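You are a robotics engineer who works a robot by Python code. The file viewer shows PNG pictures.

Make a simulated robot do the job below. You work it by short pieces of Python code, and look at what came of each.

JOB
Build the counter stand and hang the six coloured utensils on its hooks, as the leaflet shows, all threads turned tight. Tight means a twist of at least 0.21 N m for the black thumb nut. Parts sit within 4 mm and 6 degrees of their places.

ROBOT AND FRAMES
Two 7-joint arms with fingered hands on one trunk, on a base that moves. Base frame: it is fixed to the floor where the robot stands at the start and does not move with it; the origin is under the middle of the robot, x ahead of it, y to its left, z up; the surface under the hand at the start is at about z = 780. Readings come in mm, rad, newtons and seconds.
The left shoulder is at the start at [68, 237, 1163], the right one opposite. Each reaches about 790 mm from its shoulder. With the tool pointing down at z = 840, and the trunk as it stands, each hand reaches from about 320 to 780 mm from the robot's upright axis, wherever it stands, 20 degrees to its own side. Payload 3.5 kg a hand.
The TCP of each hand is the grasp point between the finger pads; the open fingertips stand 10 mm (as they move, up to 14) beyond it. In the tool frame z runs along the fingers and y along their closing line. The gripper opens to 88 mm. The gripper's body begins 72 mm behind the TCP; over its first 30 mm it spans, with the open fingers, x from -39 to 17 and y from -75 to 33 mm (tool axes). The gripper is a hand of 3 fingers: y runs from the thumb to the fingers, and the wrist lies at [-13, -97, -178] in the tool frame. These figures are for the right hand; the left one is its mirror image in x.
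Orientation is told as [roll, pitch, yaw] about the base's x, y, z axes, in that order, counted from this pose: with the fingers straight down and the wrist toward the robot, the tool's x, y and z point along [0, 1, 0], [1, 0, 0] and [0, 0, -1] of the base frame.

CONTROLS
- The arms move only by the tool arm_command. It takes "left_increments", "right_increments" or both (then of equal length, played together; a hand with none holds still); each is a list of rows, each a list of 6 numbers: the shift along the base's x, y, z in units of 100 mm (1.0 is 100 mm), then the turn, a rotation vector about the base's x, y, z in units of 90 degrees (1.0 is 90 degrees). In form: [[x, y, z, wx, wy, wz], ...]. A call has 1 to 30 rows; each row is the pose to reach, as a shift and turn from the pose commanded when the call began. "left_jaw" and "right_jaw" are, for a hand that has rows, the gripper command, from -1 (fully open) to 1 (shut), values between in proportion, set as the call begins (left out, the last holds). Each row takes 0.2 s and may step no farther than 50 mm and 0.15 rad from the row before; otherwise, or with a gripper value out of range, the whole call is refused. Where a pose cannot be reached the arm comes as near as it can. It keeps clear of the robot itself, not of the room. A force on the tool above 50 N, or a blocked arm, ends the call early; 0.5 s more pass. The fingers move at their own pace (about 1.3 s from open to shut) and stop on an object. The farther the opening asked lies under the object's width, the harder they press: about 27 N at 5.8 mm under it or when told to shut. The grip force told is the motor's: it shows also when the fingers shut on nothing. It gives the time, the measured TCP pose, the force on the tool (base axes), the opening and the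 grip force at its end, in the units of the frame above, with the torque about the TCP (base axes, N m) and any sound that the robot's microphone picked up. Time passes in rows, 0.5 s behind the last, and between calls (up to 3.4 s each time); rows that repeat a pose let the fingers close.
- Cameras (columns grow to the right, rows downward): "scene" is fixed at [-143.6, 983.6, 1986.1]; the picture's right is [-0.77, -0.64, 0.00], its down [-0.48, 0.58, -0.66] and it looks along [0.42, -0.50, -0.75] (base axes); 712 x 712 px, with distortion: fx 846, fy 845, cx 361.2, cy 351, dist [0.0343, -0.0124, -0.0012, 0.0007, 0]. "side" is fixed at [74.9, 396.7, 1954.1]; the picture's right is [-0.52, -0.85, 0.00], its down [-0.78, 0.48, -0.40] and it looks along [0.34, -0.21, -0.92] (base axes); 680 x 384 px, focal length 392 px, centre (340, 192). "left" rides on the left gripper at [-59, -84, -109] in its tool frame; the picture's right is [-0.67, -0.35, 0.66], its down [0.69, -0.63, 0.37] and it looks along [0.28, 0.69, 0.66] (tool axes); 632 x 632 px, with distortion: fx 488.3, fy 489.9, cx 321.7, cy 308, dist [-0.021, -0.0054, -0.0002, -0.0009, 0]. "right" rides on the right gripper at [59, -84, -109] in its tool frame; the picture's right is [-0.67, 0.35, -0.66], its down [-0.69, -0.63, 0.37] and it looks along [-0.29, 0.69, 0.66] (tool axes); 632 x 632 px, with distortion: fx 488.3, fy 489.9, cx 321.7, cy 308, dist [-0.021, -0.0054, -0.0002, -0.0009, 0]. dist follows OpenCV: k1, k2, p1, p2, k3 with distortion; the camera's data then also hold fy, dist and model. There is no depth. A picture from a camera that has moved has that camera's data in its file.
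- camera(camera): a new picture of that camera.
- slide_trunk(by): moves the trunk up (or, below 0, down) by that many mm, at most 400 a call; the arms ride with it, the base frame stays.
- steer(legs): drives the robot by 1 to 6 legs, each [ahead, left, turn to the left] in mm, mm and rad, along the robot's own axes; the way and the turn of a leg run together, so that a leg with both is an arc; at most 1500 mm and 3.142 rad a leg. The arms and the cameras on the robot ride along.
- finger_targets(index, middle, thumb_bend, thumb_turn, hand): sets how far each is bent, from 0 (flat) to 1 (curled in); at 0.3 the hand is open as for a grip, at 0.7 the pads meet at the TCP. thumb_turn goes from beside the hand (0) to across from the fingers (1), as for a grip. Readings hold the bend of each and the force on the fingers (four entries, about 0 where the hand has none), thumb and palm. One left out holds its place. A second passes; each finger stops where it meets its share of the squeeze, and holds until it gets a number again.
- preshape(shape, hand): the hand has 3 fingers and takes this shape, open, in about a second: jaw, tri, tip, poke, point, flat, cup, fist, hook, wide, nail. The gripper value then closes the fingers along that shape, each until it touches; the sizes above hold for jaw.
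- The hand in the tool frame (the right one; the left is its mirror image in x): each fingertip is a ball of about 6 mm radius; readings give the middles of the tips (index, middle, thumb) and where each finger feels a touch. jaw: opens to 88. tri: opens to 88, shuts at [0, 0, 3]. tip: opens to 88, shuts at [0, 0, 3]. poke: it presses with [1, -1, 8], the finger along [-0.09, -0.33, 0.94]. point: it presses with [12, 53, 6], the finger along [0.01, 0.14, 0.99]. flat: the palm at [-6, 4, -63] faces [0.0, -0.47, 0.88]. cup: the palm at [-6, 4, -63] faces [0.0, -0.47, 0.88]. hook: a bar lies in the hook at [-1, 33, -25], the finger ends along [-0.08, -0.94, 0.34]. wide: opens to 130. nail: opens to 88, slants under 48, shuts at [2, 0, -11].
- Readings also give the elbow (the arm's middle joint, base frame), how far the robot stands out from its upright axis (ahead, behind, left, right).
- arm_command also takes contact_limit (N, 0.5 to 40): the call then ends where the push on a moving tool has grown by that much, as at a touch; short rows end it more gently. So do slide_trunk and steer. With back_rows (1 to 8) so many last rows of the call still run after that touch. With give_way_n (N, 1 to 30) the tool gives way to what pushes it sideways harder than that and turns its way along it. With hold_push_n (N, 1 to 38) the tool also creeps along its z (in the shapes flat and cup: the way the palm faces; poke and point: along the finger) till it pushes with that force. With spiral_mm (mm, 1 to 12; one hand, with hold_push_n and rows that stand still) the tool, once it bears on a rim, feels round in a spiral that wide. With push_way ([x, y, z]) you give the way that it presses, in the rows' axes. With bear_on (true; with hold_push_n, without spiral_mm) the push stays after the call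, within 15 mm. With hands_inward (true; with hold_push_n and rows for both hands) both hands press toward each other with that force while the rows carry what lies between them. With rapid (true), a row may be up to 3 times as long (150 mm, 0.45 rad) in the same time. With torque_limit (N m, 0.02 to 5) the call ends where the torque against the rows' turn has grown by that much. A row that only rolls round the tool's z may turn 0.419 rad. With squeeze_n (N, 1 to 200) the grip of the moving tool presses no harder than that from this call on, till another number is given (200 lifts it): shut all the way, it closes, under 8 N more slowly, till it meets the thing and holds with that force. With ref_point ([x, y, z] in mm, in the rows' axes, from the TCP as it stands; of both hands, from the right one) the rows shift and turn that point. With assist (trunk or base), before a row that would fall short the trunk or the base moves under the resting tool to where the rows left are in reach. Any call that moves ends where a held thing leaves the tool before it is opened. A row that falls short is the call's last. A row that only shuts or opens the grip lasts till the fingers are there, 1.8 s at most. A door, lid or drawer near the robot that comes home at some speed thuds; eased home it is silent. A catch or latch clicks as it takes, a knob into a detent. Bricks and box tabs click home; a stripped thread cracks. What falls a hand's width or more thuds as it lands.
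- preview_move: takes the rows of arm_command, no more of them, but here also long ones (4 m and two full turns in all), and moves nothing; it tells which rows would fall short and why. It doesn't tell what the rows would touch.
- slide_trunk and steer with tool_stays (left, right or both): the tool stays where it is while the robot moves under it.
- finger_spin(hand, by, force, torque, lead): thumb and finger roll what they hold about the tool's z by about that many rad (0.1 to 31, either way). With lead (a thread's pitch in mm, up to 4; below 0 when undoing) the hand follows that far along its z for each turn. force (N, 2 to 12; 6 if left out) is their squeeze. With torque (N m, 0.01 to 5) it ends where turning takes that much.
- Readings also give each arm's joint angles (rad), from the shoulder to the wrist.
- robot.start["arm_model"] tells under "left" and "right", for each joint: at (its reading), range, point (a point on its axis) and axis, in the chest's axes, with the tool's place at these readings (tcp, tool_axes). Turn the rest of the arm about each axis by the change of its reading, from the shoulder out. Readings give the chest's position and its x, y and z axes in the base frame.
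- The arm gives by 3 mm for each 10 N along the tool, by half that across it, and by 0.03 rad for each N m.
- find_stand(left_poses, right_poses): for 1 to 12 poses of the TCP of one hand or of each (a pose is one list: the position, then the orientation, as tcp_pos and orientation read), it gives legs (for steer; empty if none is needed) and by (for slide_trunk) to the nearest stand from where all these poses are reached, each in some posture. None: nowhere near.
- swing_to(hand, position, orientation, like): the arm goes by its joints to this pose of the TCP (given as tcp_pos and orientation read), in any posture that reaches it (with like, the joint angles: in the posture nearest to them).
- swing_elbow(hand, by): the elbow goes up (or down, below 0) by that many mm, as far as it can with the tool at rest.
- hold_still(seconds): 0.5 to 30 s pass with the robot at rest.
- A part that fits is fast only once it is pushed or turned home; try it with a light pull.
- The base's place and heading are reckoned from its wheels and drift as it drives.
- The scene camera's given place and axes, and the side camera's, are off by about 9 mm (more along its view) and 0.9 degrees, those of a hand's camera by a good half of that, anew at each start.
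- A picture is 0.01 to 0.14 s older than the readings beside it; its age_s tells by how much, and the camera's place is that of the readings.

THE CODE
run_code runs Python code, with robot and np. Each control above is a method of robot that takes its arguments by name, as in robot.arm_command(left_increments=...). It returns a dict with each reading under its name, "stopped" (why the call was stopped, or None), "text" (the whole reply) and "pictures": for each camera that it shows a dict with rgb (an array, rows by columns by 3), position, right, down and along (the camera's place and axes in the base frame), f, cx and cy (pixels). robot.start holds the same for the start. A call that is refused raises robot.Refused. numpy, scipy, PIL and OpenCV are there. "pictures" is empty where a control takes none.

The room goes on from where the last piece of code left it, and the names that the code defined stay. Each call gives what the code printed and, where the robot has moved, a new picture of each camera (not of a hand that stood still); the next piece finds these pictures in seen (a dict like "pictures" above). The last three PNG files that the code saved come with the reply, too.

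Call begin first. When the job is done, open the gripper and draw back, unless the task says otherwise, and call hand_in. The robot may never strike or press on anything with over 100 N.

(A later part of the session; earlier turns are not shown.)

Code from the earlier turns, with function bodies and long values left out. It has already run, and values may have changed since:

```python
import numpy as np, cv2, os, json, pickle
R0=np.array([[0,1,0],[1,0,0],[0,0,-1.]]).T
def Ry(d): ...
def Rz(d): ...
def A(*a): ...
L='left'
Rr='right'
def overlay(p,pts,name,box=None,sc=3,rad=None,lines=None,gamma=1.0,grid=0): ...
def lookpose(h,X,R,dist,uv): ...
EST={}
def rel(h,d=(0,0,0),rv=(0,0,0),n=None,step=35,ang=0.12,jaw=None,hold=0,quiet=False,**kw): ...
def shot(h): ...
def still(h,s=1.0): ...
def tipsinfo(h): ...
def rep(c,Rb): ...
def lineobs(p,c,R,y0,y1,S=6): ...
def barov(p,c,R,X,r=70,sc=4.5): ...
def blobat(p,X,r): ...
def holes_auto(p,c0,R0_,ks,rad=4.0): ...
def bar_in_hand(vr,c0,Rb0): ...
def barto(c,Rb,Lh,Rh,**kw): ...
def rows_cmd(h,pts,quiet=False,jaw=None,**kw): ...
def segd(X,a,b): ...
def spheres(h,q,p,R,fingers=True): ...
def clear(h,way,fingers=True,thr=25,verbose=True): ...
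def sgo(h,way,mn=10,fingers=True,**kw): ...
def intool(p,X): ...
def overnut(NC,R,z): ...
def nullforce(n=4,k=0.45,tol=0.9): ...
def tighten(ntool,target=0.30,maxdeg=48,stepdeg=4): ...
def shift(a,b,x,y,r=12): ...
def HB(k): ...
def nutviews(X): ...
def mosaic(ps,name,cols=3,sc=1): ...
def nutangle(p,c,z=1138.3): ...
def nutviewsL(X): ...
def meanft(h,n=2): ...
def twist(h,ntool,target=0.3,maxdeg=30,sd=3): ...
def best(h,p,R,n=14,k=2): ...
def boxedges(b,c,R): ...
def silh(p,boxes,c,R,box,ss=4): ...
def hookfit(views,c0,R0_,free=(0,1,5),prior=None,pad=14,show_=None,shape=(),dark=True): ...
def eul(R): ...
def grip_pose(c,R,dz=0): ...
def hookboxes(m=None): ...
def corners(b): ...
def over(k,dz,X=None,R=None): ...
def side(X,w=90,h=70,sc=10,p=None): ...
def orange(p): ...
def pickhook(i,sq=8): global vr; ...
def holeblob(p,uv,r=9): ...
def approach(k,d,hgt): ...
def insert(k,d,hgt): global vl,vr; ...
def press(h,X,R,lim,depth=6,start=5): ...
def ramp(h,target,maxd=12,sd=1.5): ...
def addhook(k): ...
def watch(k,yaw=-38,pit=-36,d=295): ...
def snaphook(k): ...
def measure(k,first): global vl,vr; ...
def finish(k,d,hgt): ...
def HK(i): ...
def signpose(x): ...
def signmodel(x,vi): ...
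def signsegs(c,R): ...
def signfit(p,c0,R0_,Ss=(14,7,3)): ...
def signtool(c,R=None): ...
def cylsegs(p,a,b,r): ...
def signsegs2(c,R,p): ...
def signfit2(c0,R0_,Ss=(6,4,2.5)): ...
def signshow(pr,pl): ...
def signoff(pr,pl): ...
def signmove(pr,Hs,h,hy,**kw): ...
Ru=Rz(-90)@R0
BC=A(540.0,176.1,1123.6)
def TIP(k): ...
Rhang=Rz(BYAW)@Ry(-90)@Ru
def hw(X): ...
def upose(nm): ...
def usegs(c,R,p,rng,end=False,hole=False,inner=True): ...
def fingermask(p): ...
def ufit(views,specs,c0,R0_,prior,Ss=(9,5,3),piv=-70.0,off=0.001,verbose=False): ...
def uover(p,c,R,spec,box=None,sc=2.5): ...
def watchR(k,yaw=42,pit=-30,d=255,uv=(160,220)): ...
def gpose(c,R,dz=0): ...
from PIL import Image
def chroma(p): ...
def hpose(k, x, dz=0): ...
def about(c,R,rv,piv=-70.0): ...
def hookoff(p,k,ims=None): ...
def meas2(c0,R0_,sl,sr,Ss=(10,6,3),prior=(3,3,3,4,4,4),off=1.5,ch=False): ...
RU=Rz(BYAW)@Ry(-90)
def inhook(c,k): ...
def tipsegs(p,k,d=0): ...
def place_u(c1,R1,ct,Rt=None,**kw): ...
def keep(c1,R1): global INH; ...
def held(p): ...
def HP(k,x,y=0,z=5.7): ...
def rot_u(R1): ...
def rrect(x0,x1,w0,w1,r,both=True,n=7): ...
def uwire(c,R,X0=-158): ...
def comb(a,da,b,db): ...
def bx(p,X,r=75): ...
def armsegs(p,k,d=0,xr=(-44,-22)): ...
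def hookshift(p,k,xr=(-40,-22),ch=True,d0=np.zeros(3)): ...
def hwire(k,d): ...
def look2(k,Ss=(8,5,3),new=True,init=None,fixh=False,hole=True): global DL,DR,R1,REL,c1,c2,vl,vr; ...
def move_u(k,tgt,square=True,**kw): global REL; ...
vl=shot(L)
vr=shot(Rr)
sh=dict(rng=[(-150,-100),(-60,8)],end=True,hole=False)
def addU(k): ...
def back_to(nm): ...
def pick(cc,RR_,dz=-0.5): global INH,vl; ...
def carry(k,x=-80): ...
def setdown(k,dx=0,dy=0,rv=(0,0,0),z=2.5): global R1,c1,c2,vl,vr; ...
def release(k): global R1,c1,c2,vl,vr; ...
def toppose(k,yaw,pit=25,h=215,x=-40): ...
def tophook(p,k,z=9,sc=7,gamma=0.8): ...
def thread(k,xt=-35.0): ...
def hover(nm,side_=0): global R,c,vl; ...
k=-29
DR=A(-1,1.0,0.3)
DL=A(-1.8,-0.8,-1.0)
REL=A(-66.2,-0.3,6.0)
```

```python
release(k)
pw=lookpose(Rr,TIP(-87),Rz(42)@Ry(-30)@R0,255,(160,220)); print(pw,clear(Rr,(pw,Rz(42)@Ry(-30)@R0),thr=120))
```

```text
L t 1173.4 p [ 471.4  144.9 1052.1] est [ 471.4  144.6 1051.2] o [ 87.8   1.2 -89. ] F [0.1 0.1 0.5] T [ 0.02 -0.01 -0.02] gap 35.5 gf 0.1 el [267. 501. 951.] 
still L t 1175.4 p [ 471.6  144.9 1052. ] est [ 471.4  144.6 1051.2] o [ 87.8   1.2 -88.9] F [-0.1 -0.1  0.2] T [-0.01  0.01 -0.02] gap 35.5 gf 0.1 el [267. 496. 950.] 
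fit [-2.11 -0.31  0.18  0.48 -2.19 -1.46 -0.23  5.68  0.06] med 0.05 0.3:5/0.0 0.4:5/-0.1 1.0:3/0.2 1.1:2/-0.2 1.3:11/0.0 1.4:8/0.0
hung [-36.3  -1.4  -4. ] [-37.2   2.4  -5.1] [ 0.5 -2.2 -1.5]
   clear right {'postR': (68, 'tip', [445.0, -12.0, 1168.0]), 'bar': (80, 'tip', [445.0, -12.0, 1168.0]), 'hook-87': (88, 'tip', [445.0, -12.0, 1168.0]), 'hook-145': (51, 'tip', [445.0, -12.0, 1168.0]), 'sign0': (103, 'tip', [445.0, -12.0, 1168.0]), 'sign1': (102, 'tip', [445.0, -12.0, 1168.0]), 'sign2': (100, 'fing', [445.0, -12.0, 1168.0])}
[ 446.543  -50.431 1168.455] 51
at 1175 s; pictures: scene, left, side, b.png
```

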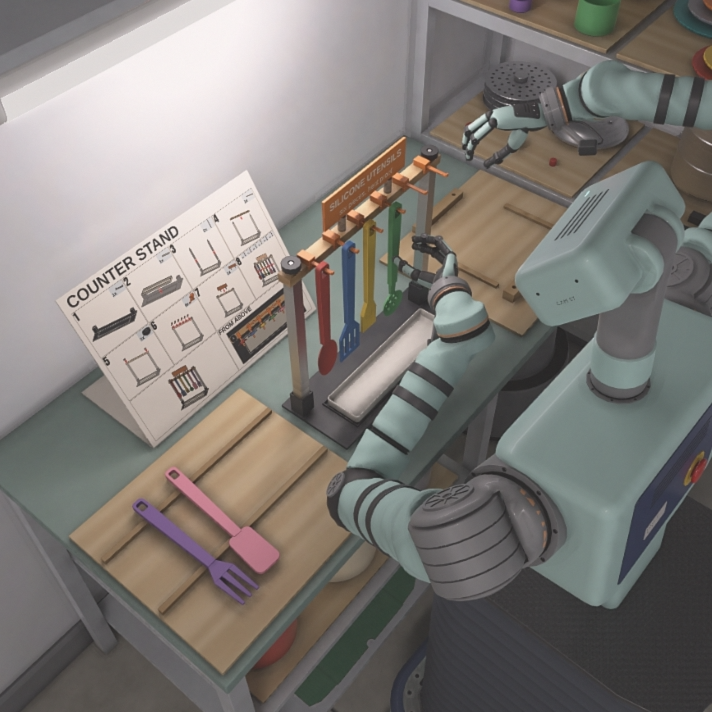

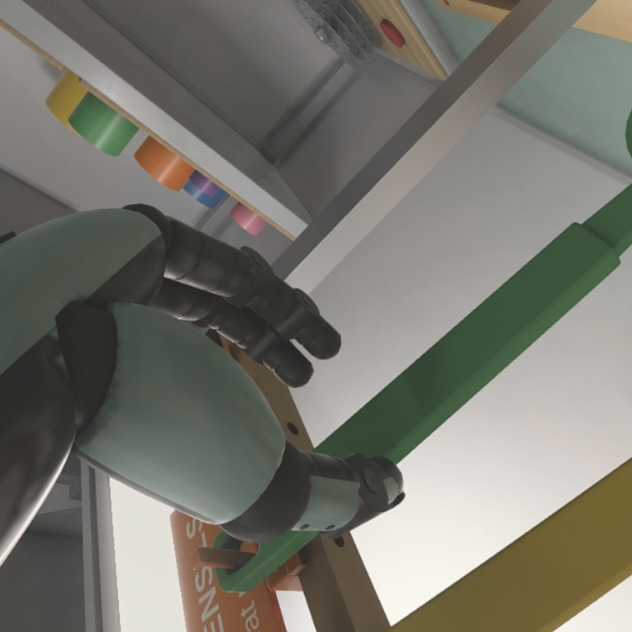

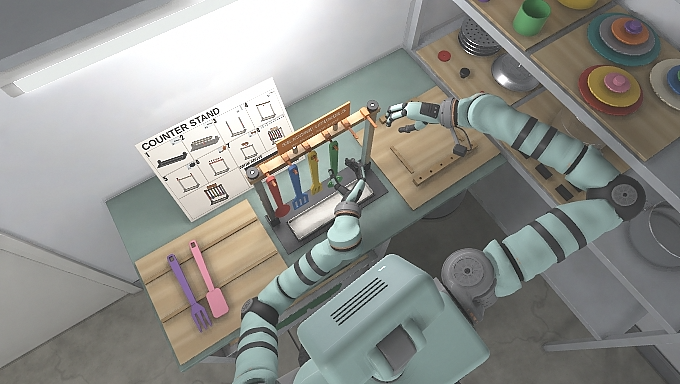

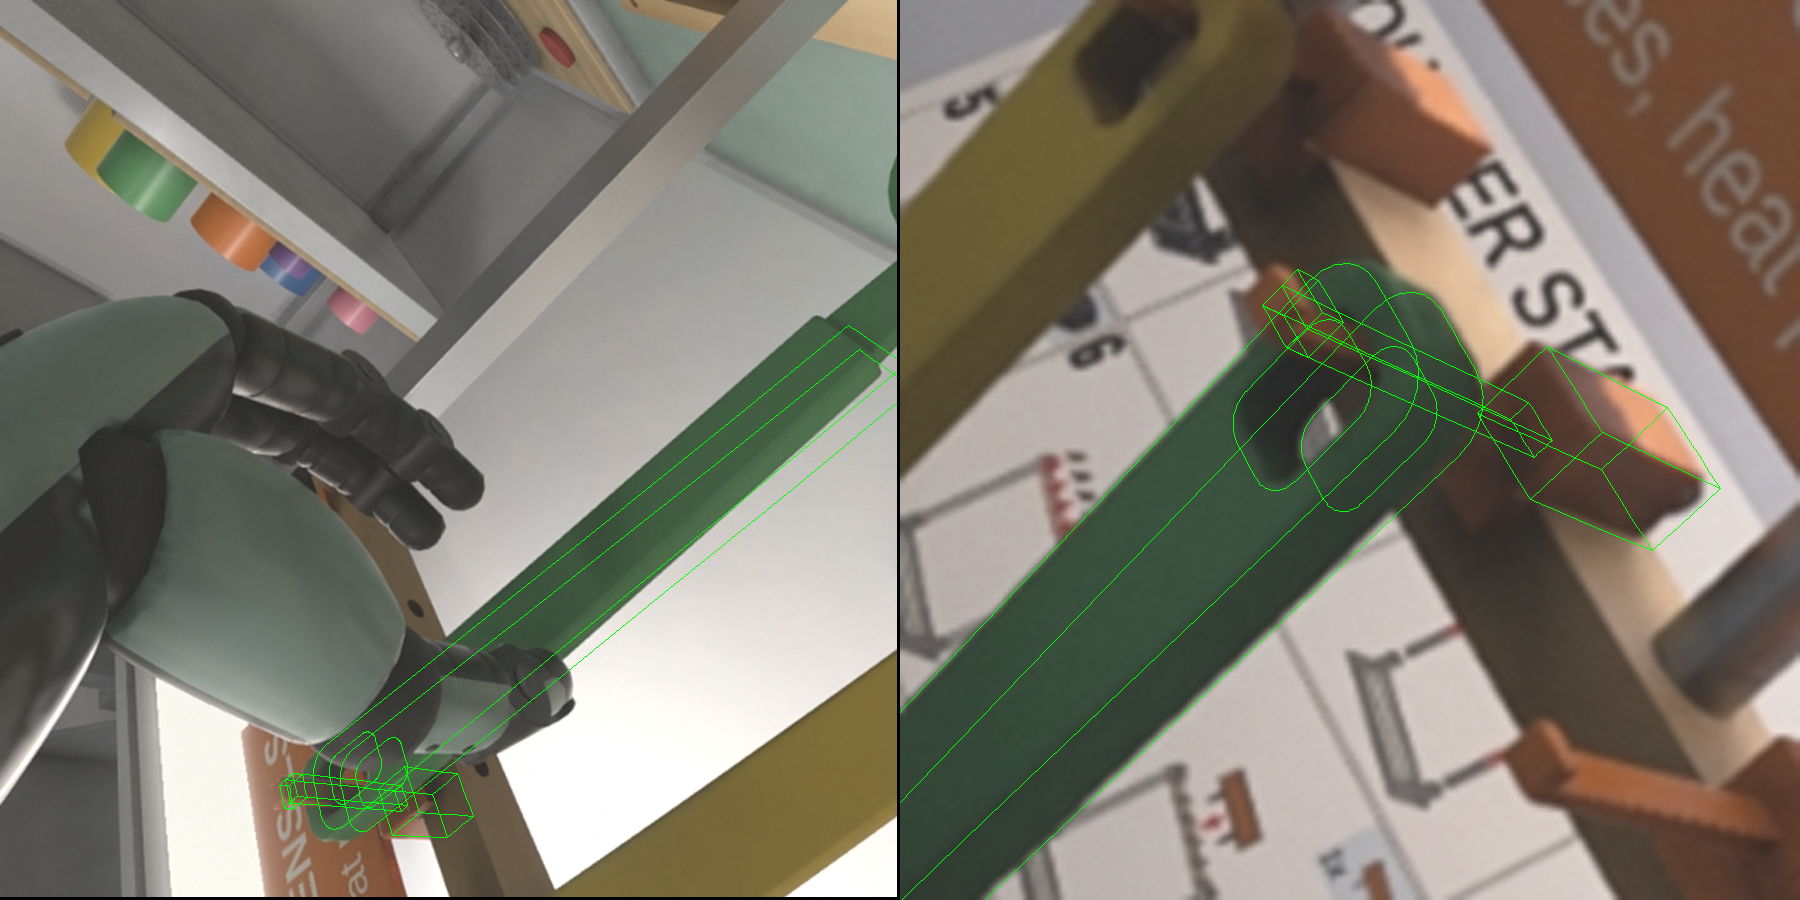

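```python
a0,b0=vl,vr
still(L,3); vl=shot(L); vr=shot(Rr)
d1=np.abs(vl['rgb'].astype(int)-a0['rgb']).sum(2); d2=np.abs(vr['rgb'].astype(int)-b0['rgb']).sum(2)
ims=[]
for kk in(-87,-145): print(kk,'R',hookoff(vr,kk,ims))
mosaic([Image.fromarray(vl['rgb']),Image.fromarray(np.clip(d1*3,0,255).astype(np.uint8)).convert('RGB'),Image.fromarray(vr['rgb']),Image.fromarray(np.clip(d2*3,0,255).astype(np.uint8)).convert('RGB')]+[Image.fromarray(i) for i in ims],'a.png',3)
```

```text
still L t 1178.4 p [ 471.6  144.9 1052. ] est [ 471.4  144.6 1051.2] o [ 87.8   1.2 -88.9] F [ 0.4 -0.2  0.5] T [-0.01 -0.03  0.02] gap 35.5 gf 0.0 el [267. 496. 950.] 
-87 R [-0.964  2.187 -0.838]
-145 R [-0.361  1.775 -1.092]
at 1178 s; pictures: scene, side, a.png
```

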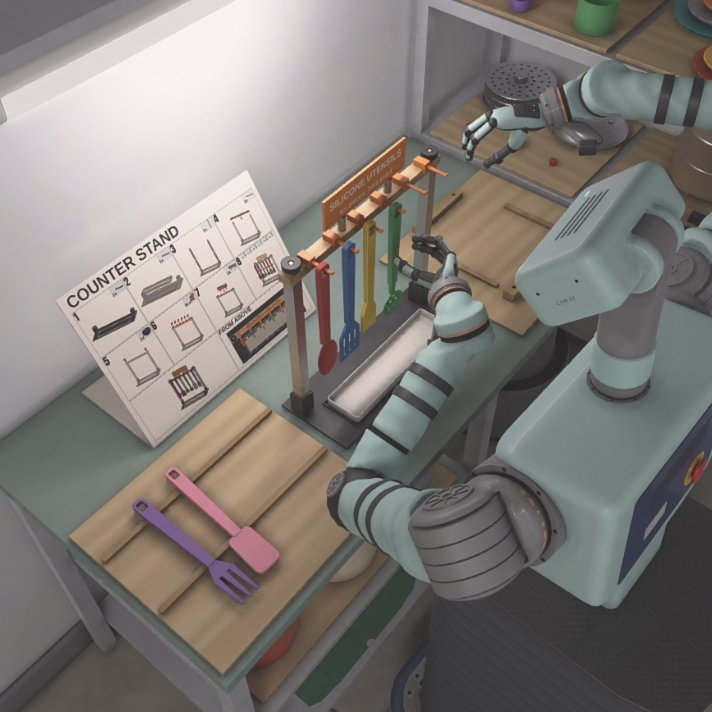

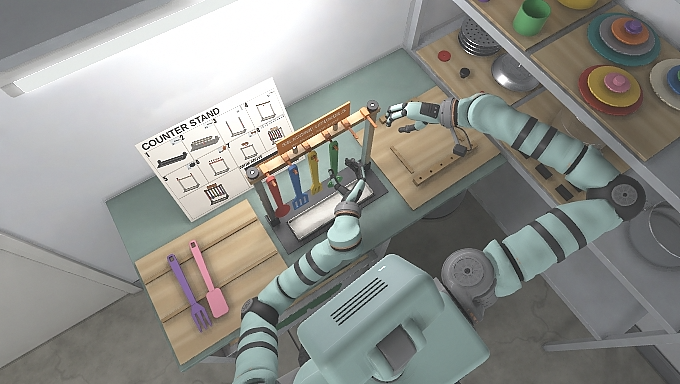

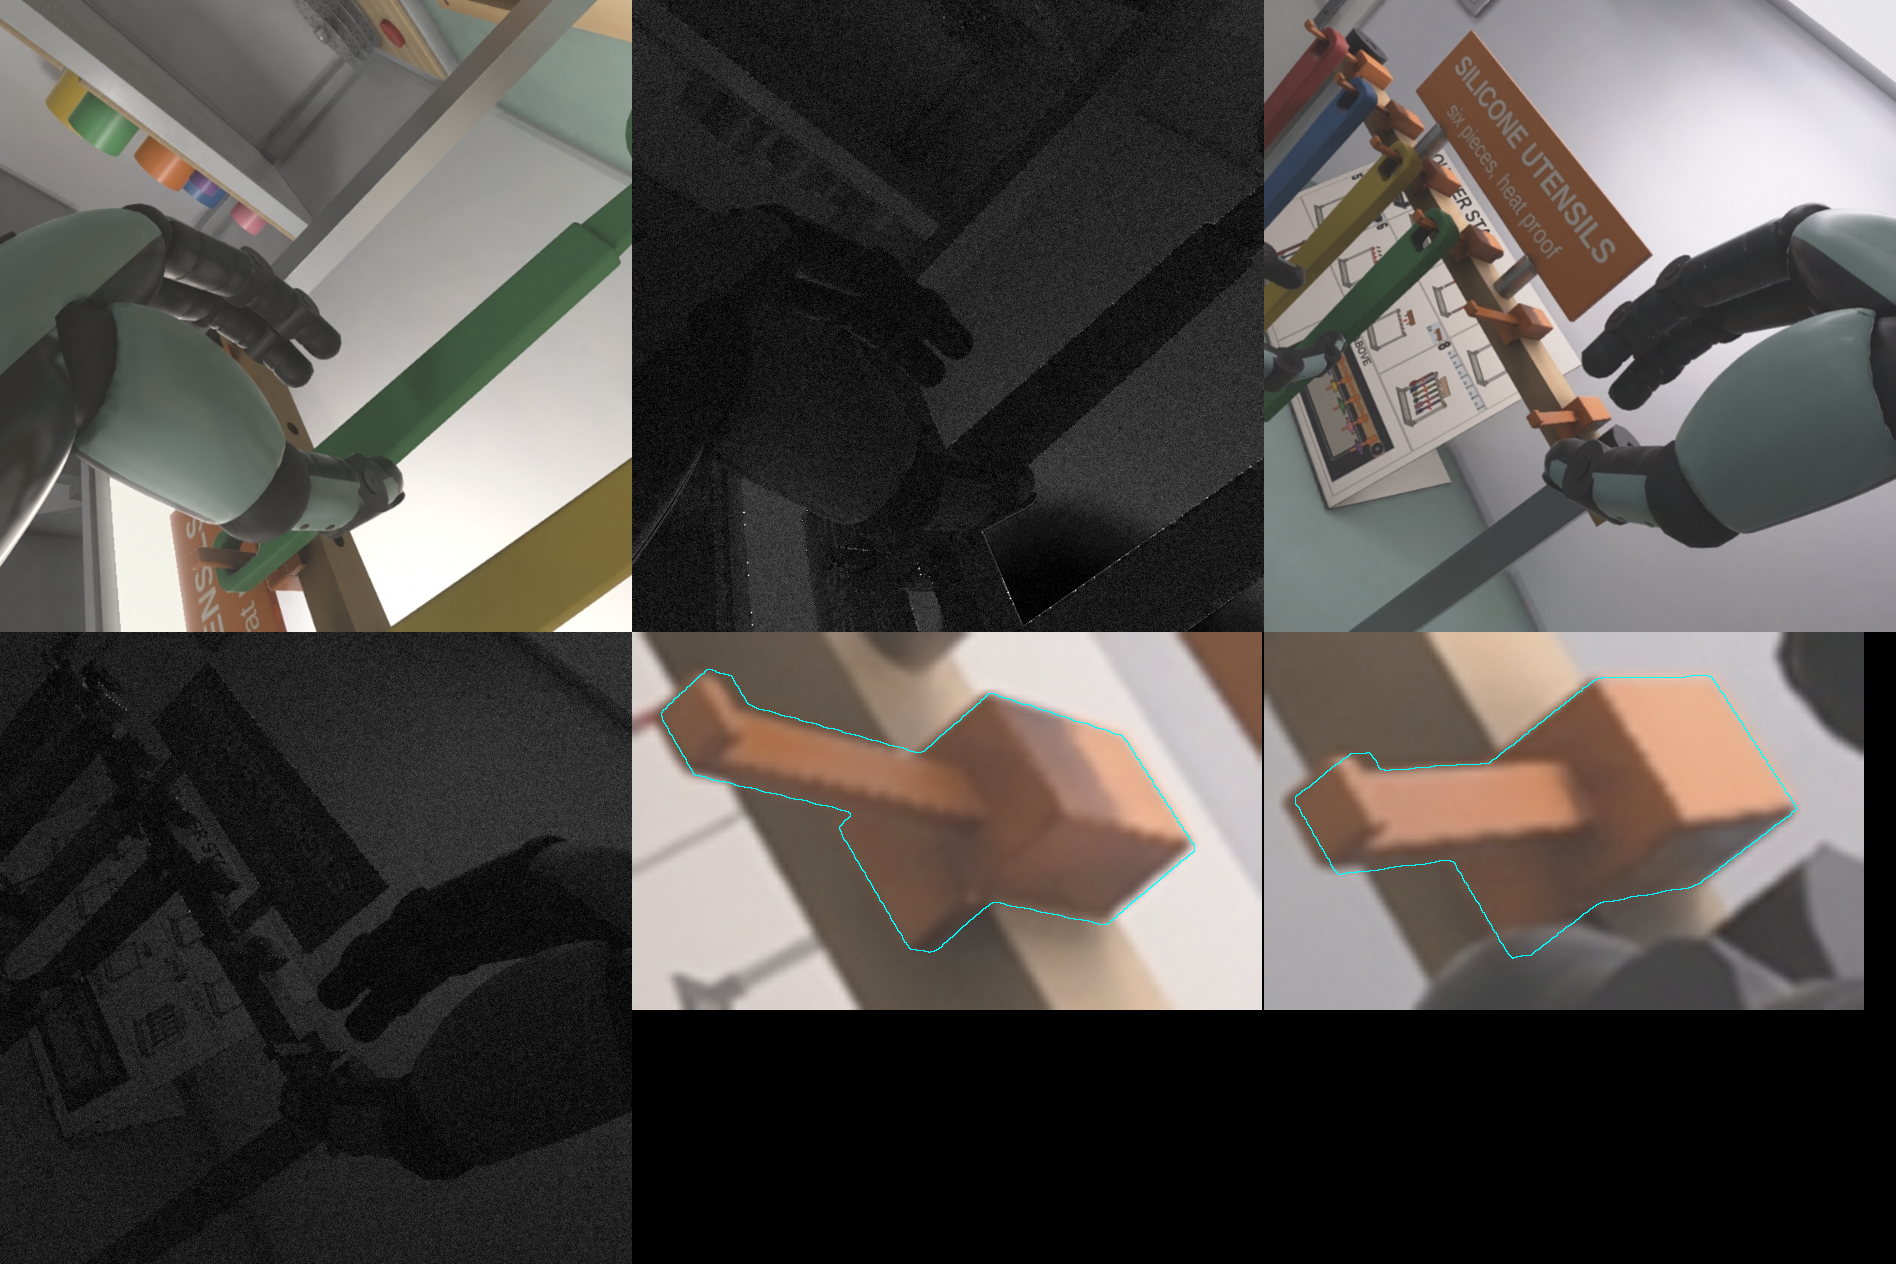

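```python
BC0=BC.copy(); BC=BC+A(-2.2,0,0)
c1,R1,c2=meas2(HP(k,-37,0,-2.85),RU,sh,sh,Ss=(14,8,5,3),ch=True)
print('hung',inhook(c1-DL,k).round(1),inhook(c2-DR,k).round(1),rot_u(R1).round(1))
mosaic([overlay(vl,[],None,box=(0,0,632,632),sc=1.42,lines=uwire(c1,R1)+hwire(k,DL)),overlay(vr,[],None,box=bx(vr,c1,90),sc=5,lines=uwire(c2,R1)+hwire(k,DR))],'b.png',2)
watchR(-87)
cc,RR_=hover('pink')
```

```text
fit [-0.35 -0.79  1.58 -4.41 -0.8   0.15 -0.75  0.55 -0.04] med 0.09 0.0:14/-0.1 0.1:14/0.1 0.2:5/0.4 0.3:6/-0.4 0.4:8/-0.0 1.0:2/-0.7 1.3:13/-0.1 1.4:7/0.0
hung [-37.7   0.2  -2.2] [-39.3  -1.1  -3.4] [-4.4 -0.8  0.2]
 R t 1179.8 p [ 444.3  -51.4 1169.3] est [ 444.3  -50.7 1168.7] o [ -0.2 -30.1  42.3] F [-0.5  0.7  0.4] T [-0.03  0.02 -0.01] gap 22.7 gf 0.1 el [  41. -203. 1255.] 
 L t 1185.8 p [514.4 594.9 834.8] est [515.3 596.4 835.2] o [ -0.2  -0.3 -92.9] F [-0.3 -0.1  1. ] T [ 0.    0.   -0.01] gap 35.5 gf 0.1 el [ 274.  772. 1121.] 
fit [ 0.97 -1.21  0.   -0.    0.   -0.28  0.    0.    0.  ] med 0.27 0.0:14/1.9 0.1:13/-0.3 0.3:14/0.1 0.4:14/0.1
shift of grip point [ 0.9 -1.2  0. ] yaw -2.3 -> -2.6
at 1186 s; pictures: scene, right, left, side, b.png, a.png
```

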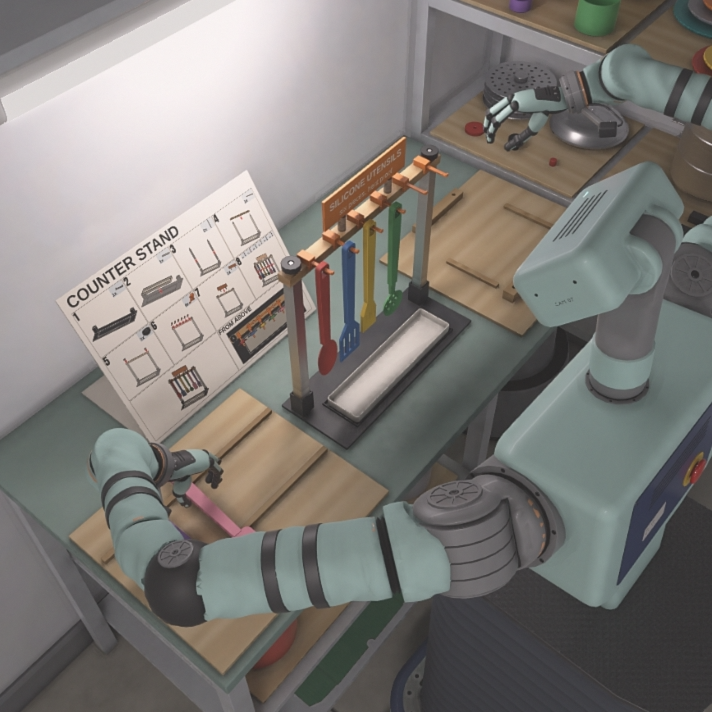

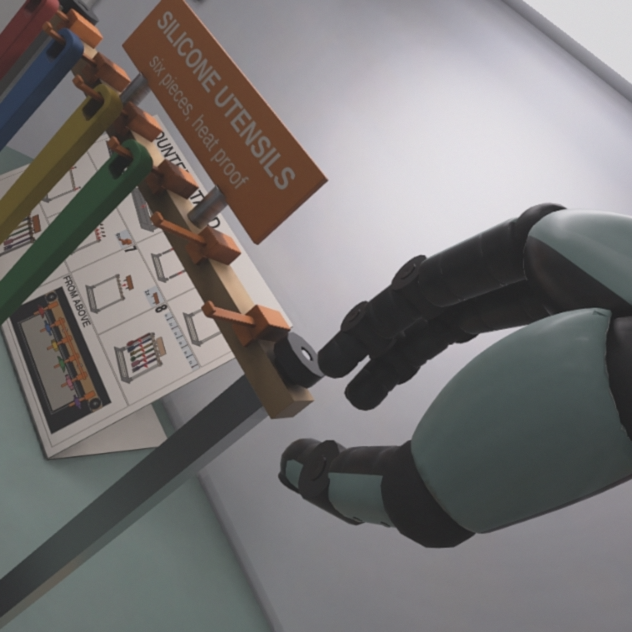

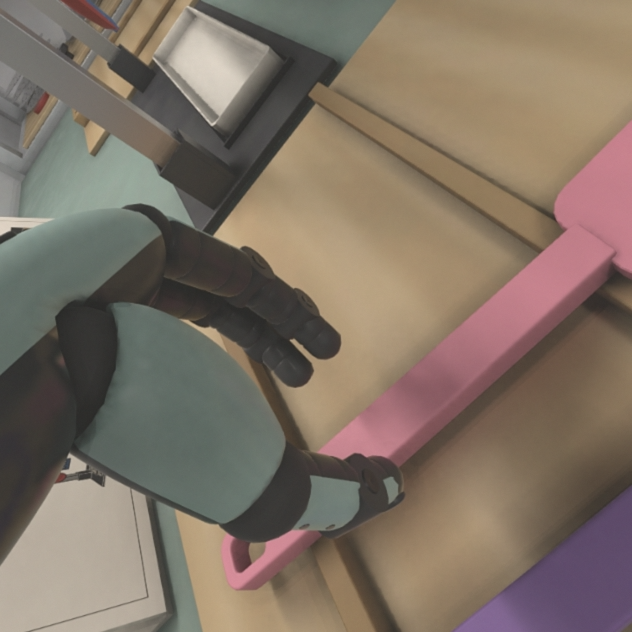

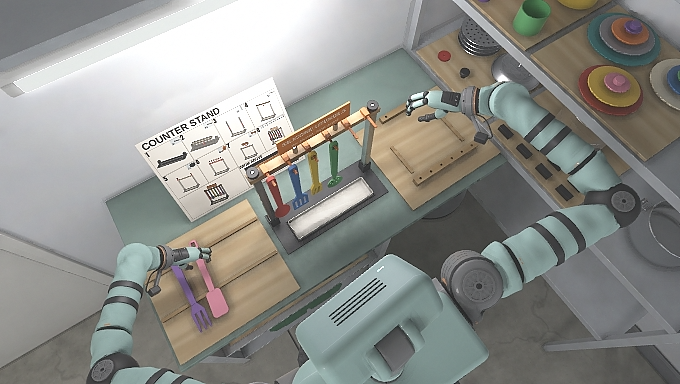

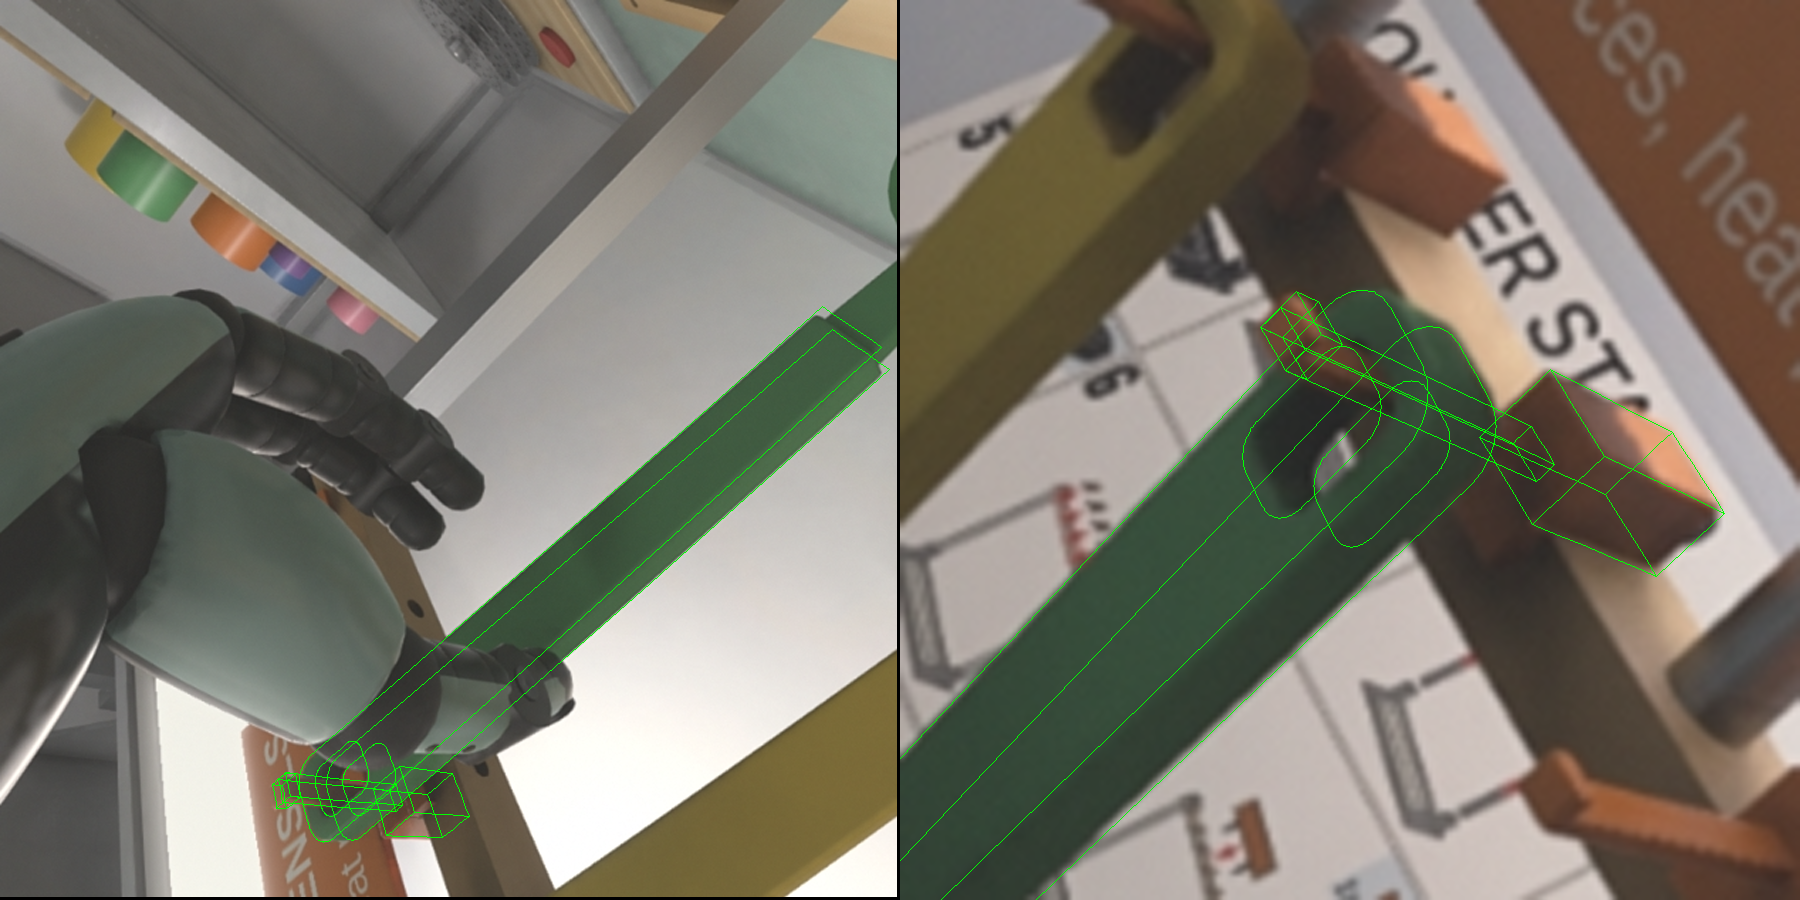

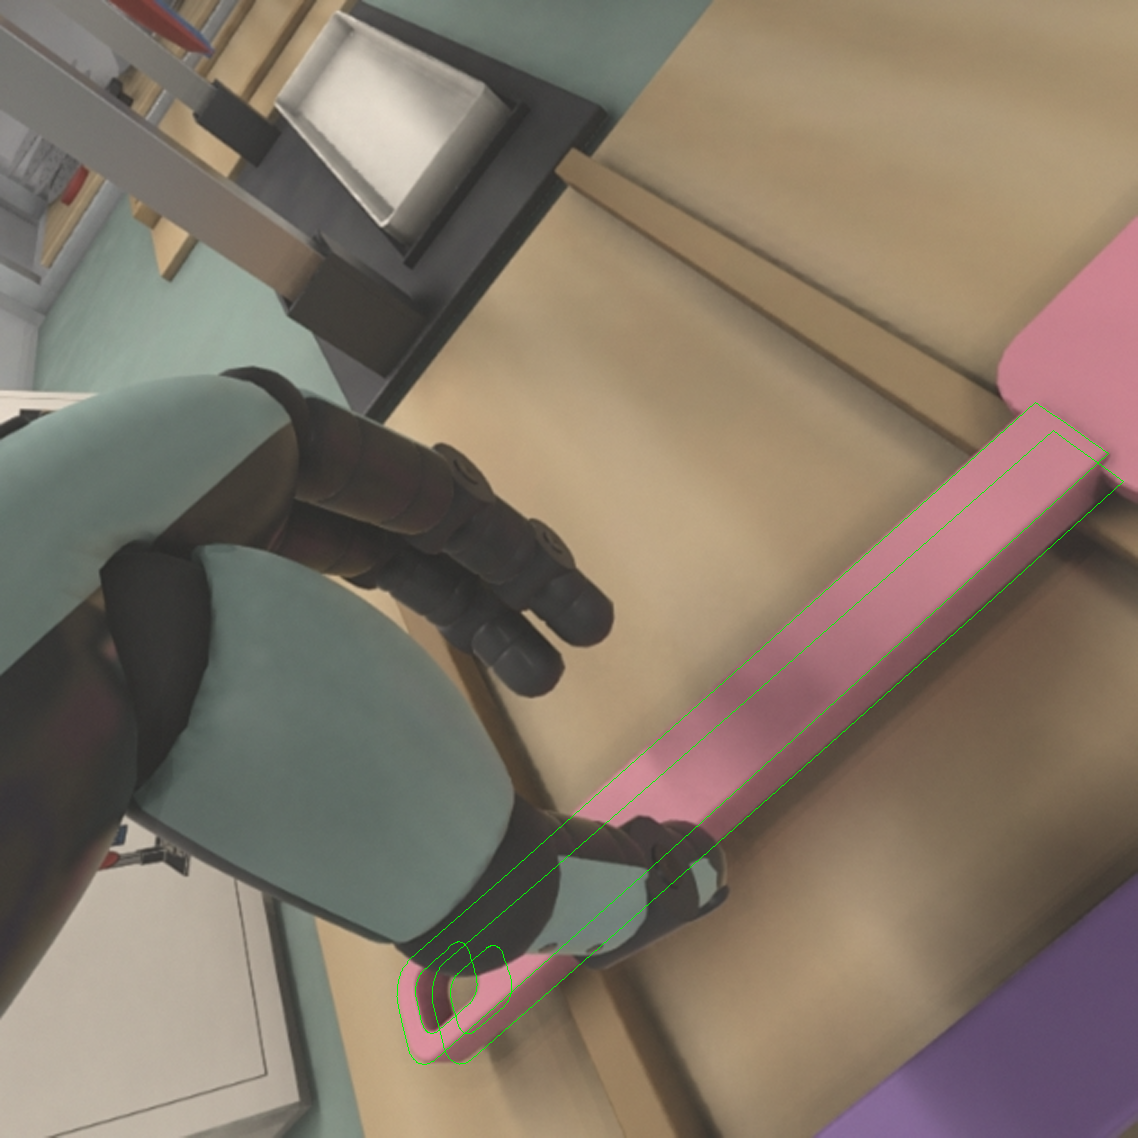

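```python
pick(cc,RR_)
```

```text
L t 1188.1 p [516.4 595.4 804.1] est [516.5 595.3 804.7] o [ -0.2  -0.3 -92.9] F [ 0.2  0.3 -0.7] T [-0.01  0.01 -0.01] gap 35.5 gf 0.1 el [ 279.  763. 1100.] 
 L t 1190.4 p [516.5 595.4 804. ] est [516.5 595.3 804.5] o [ -0.2  -0.3 -92.9] F [-0.7 -0.5  0.4] T [-0.01  0.02  0.01] gap 13.7 gf 13.7 el [ 279.  763. 1100.] 
   tips [[-4.6, 13.3, 3.2], [10.7, 13.5, 1.6], [0.2, -12.9, 3.1]] ff [8.3, 5.4, 0.0, 0.0, 13.6, 0.0] bend [0.64, 0.63, 0.64, 1.0]
 L t 1191.7 p [516.4 594.7 828.6] est [516.5 595.1 828.5] o [ -0.1  -0.3 -92.9] F [ 0.4 -0.6 -1.1] T [-0.02 -0.04 -0.01] gap 13.8 gf 14.1 el [ 278.  770. 1116.] 
   tips [[-4.6, 13.3, 3.2], [9.6, 12.6, 3.5], [0.7, -14.1, 3.0]] ff [7.9, 5.7, 0.1, 0.0, 13.6, 0.1] bend [0.64, 0.63, 0.64, 1.0]
at 1192 s; pictures: scene, left, side, a.png
```

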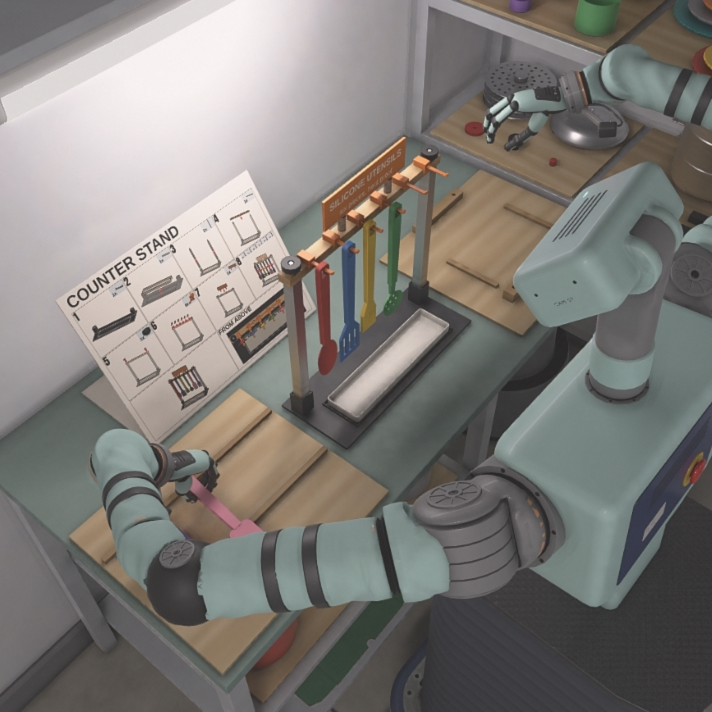

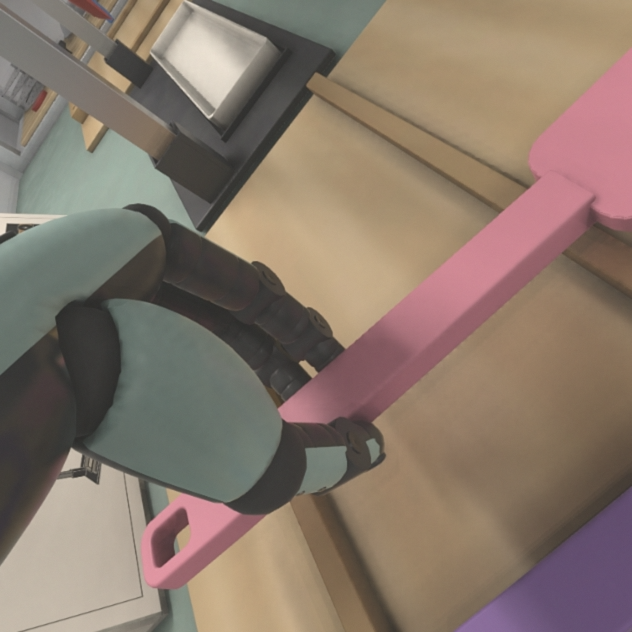

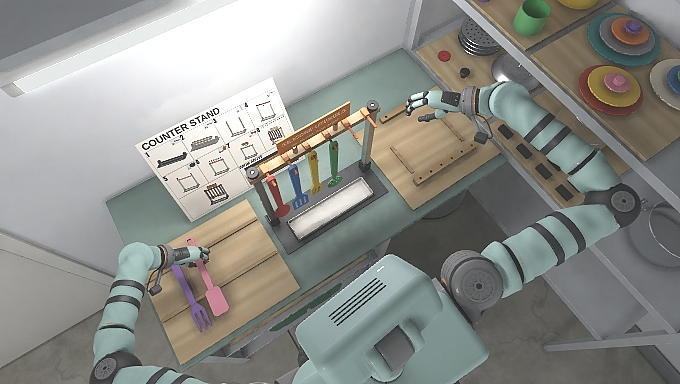

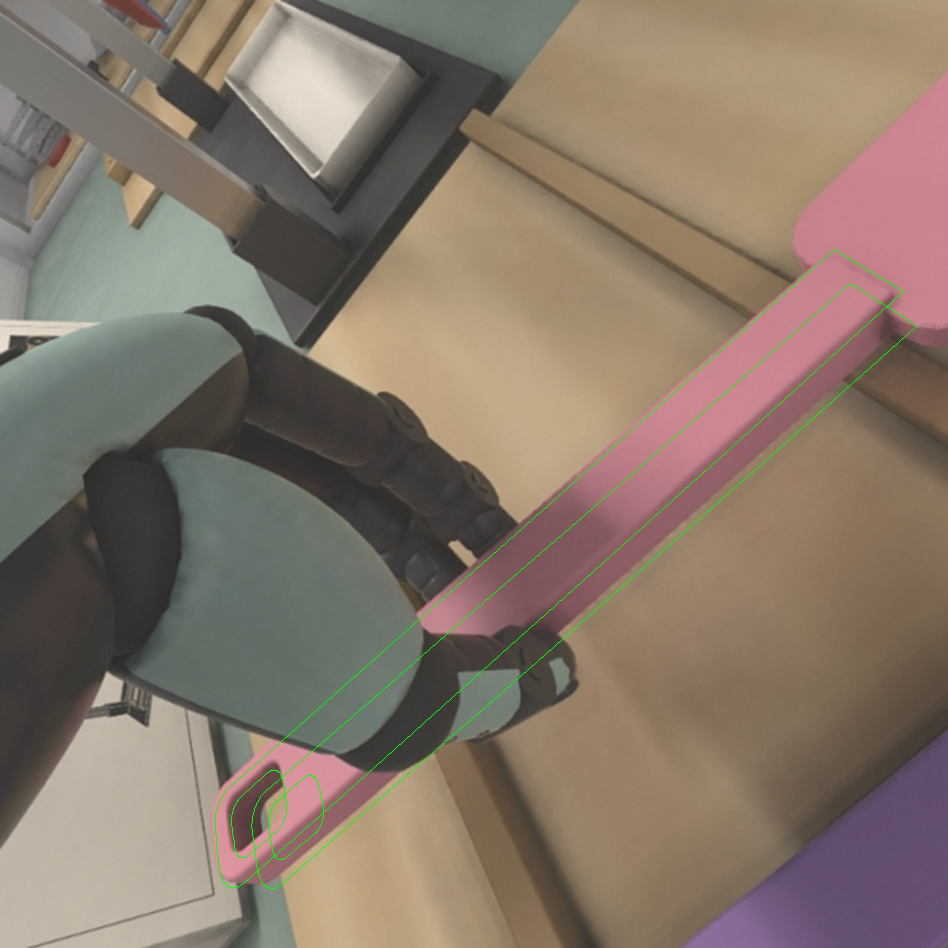

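```python
def carry(k,x=-80):
    p0,R0_=EST[L]; y=hpose(k,x)[1]
    w=[(p0+A(0,0,70),R0_),(A(508,max(480,(p0[1]+450)/2),1000),Ry(-45)@Ru),(A(488,445,1012),Rhang),(A(453,390,1015),Rhang),(A(442,330,1030),Rhang),(A(445,y+10,1050),Rhang),(hpose(k,x),Rhang)]
    sgo(L,w,mn=12,step=30,ang=0.1); tipsinfo(L)
k=-87; carry(k)
DL=A(-1.5,-0.3,-0.8); DR=A(-0.5,1.0,-0.3)
look2(k,Ss=(12,7,4,3))
```

```text
L t 1199.6 p [ 458.5   86.2 1059.9] est [ 458.7   85.9 1059.1] o [ 90.2   0.1 -87.8] F [ 1.  -0.1 -0.9] T [0.   0.01 0.01] gap 12.6 gf 14.4 el [ 295.  457. 1002.] 
   tips [[-4.6, 13.3, 3.2], [8.8, 14.2, 4.1], [0.6, -12.9, 3.2]] ff [8.2, 5.6, 0.1, 0.0, 13.7, 0.0] bend [0.64, 0.63, 0.65, 1.0]
fit [-2.15 -1.69 -0.65  0.6   0.39  0.11 -0.76  1.62  0.77] med 0.19 0.0:14/-0.0 0.1:14/0.0 0.2:7/0.0 0.3:13/-0.5 0.4:14/0.0 0.5:7/0.0 0.6:14/0.0 1.0:11/0.1 1.1:13/-0.1 1.4:1/0.1 1.5:1/1.1
DL [-1.5 -0.5 -1. ] DR [-0.5  1.6  0.4] hole L [-83.7  -0.3   4.1] R [-85.4  -0.8   3.5] => REL [-84.5   0.3   3. ] mis 0.2 rot [ 0.5 -2.7  0.1]
at 1200 s; pictures: scene, left, side, a.png
```

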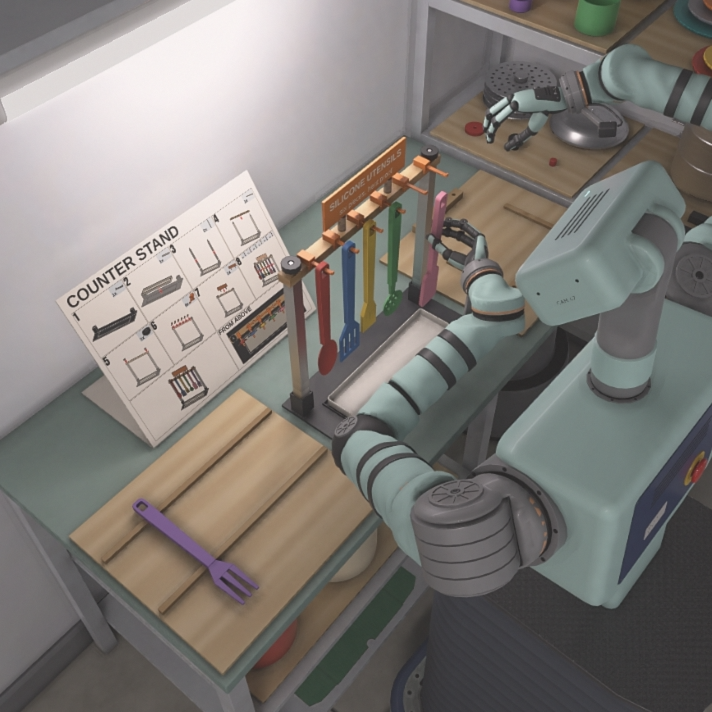

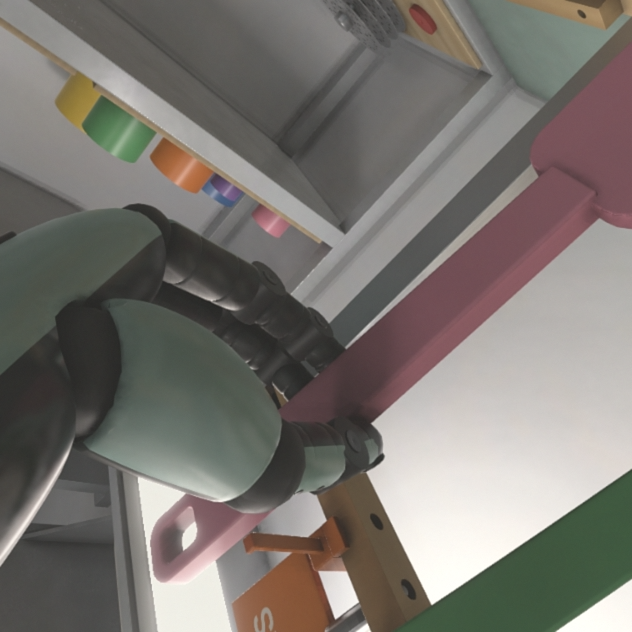

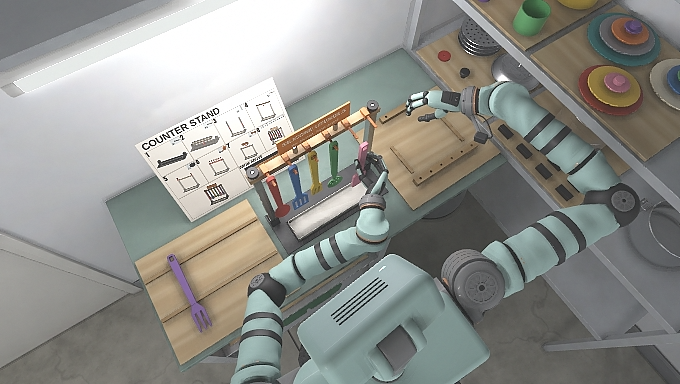

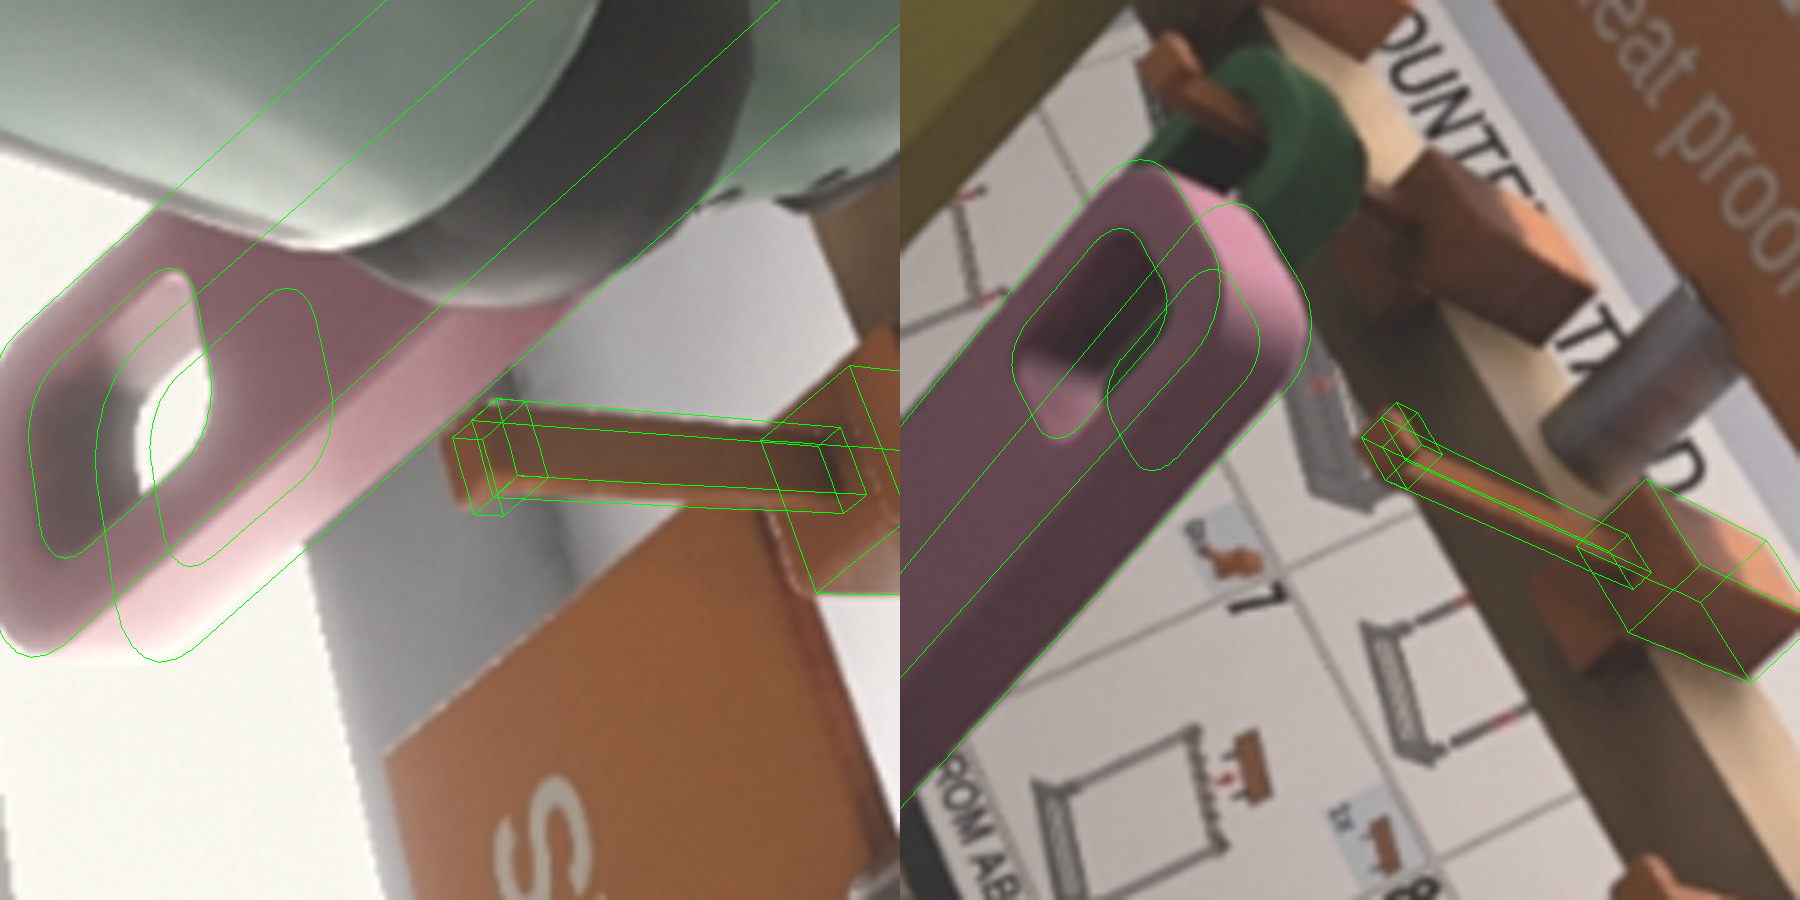

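```python
DL=DL+A(-0.7,0,0); DR=DR+A(-0.6,0,0); REL=REL+A(0.6,0,0)
move_u(k,(-66,0,5.9),n=3)
look2(k,Ss=(6,4,3),fixh=True)
```

```text
L t 1201.3 p [ 473.8   86.5 1061.9] est [ 473.5   86.4 1061.9] o [ 87.4  -0.2 -88.1] F [-0.3 -0.9 -1. ] T [-0.02 -0.01  0.  ] gap 14.2 gf 14.3 el [ 316.  460. 1029.] 
fit [-0.36  0.41  0.55  0.79  1.14  2.51 -0.12 -0.08  3.32] med 0.09 0.0:14/-0.0 0.1:14/0.1 0.2:8/0.2 0.3:14/-0.1 0.4:14/-0.0 0.5:14/-0.0 0.6:14/0.0 1.0:12/-0.1 1.1:4/-1.0 1.2:3/0.0 1.4:14/0.0 1.5:5/0.8
DL [-2.2 -0.5 -1. ] DR [-1.1  1.6  0.4] hole L [-63.7   3.1   6.6] R [-64.9   0.9   8.5] => REL [-63.1   2.7   7.4] mis -0.3 rot [0.9 1.2 2.8]
at 1201 s; pictures: scene, left, side, a.png
```

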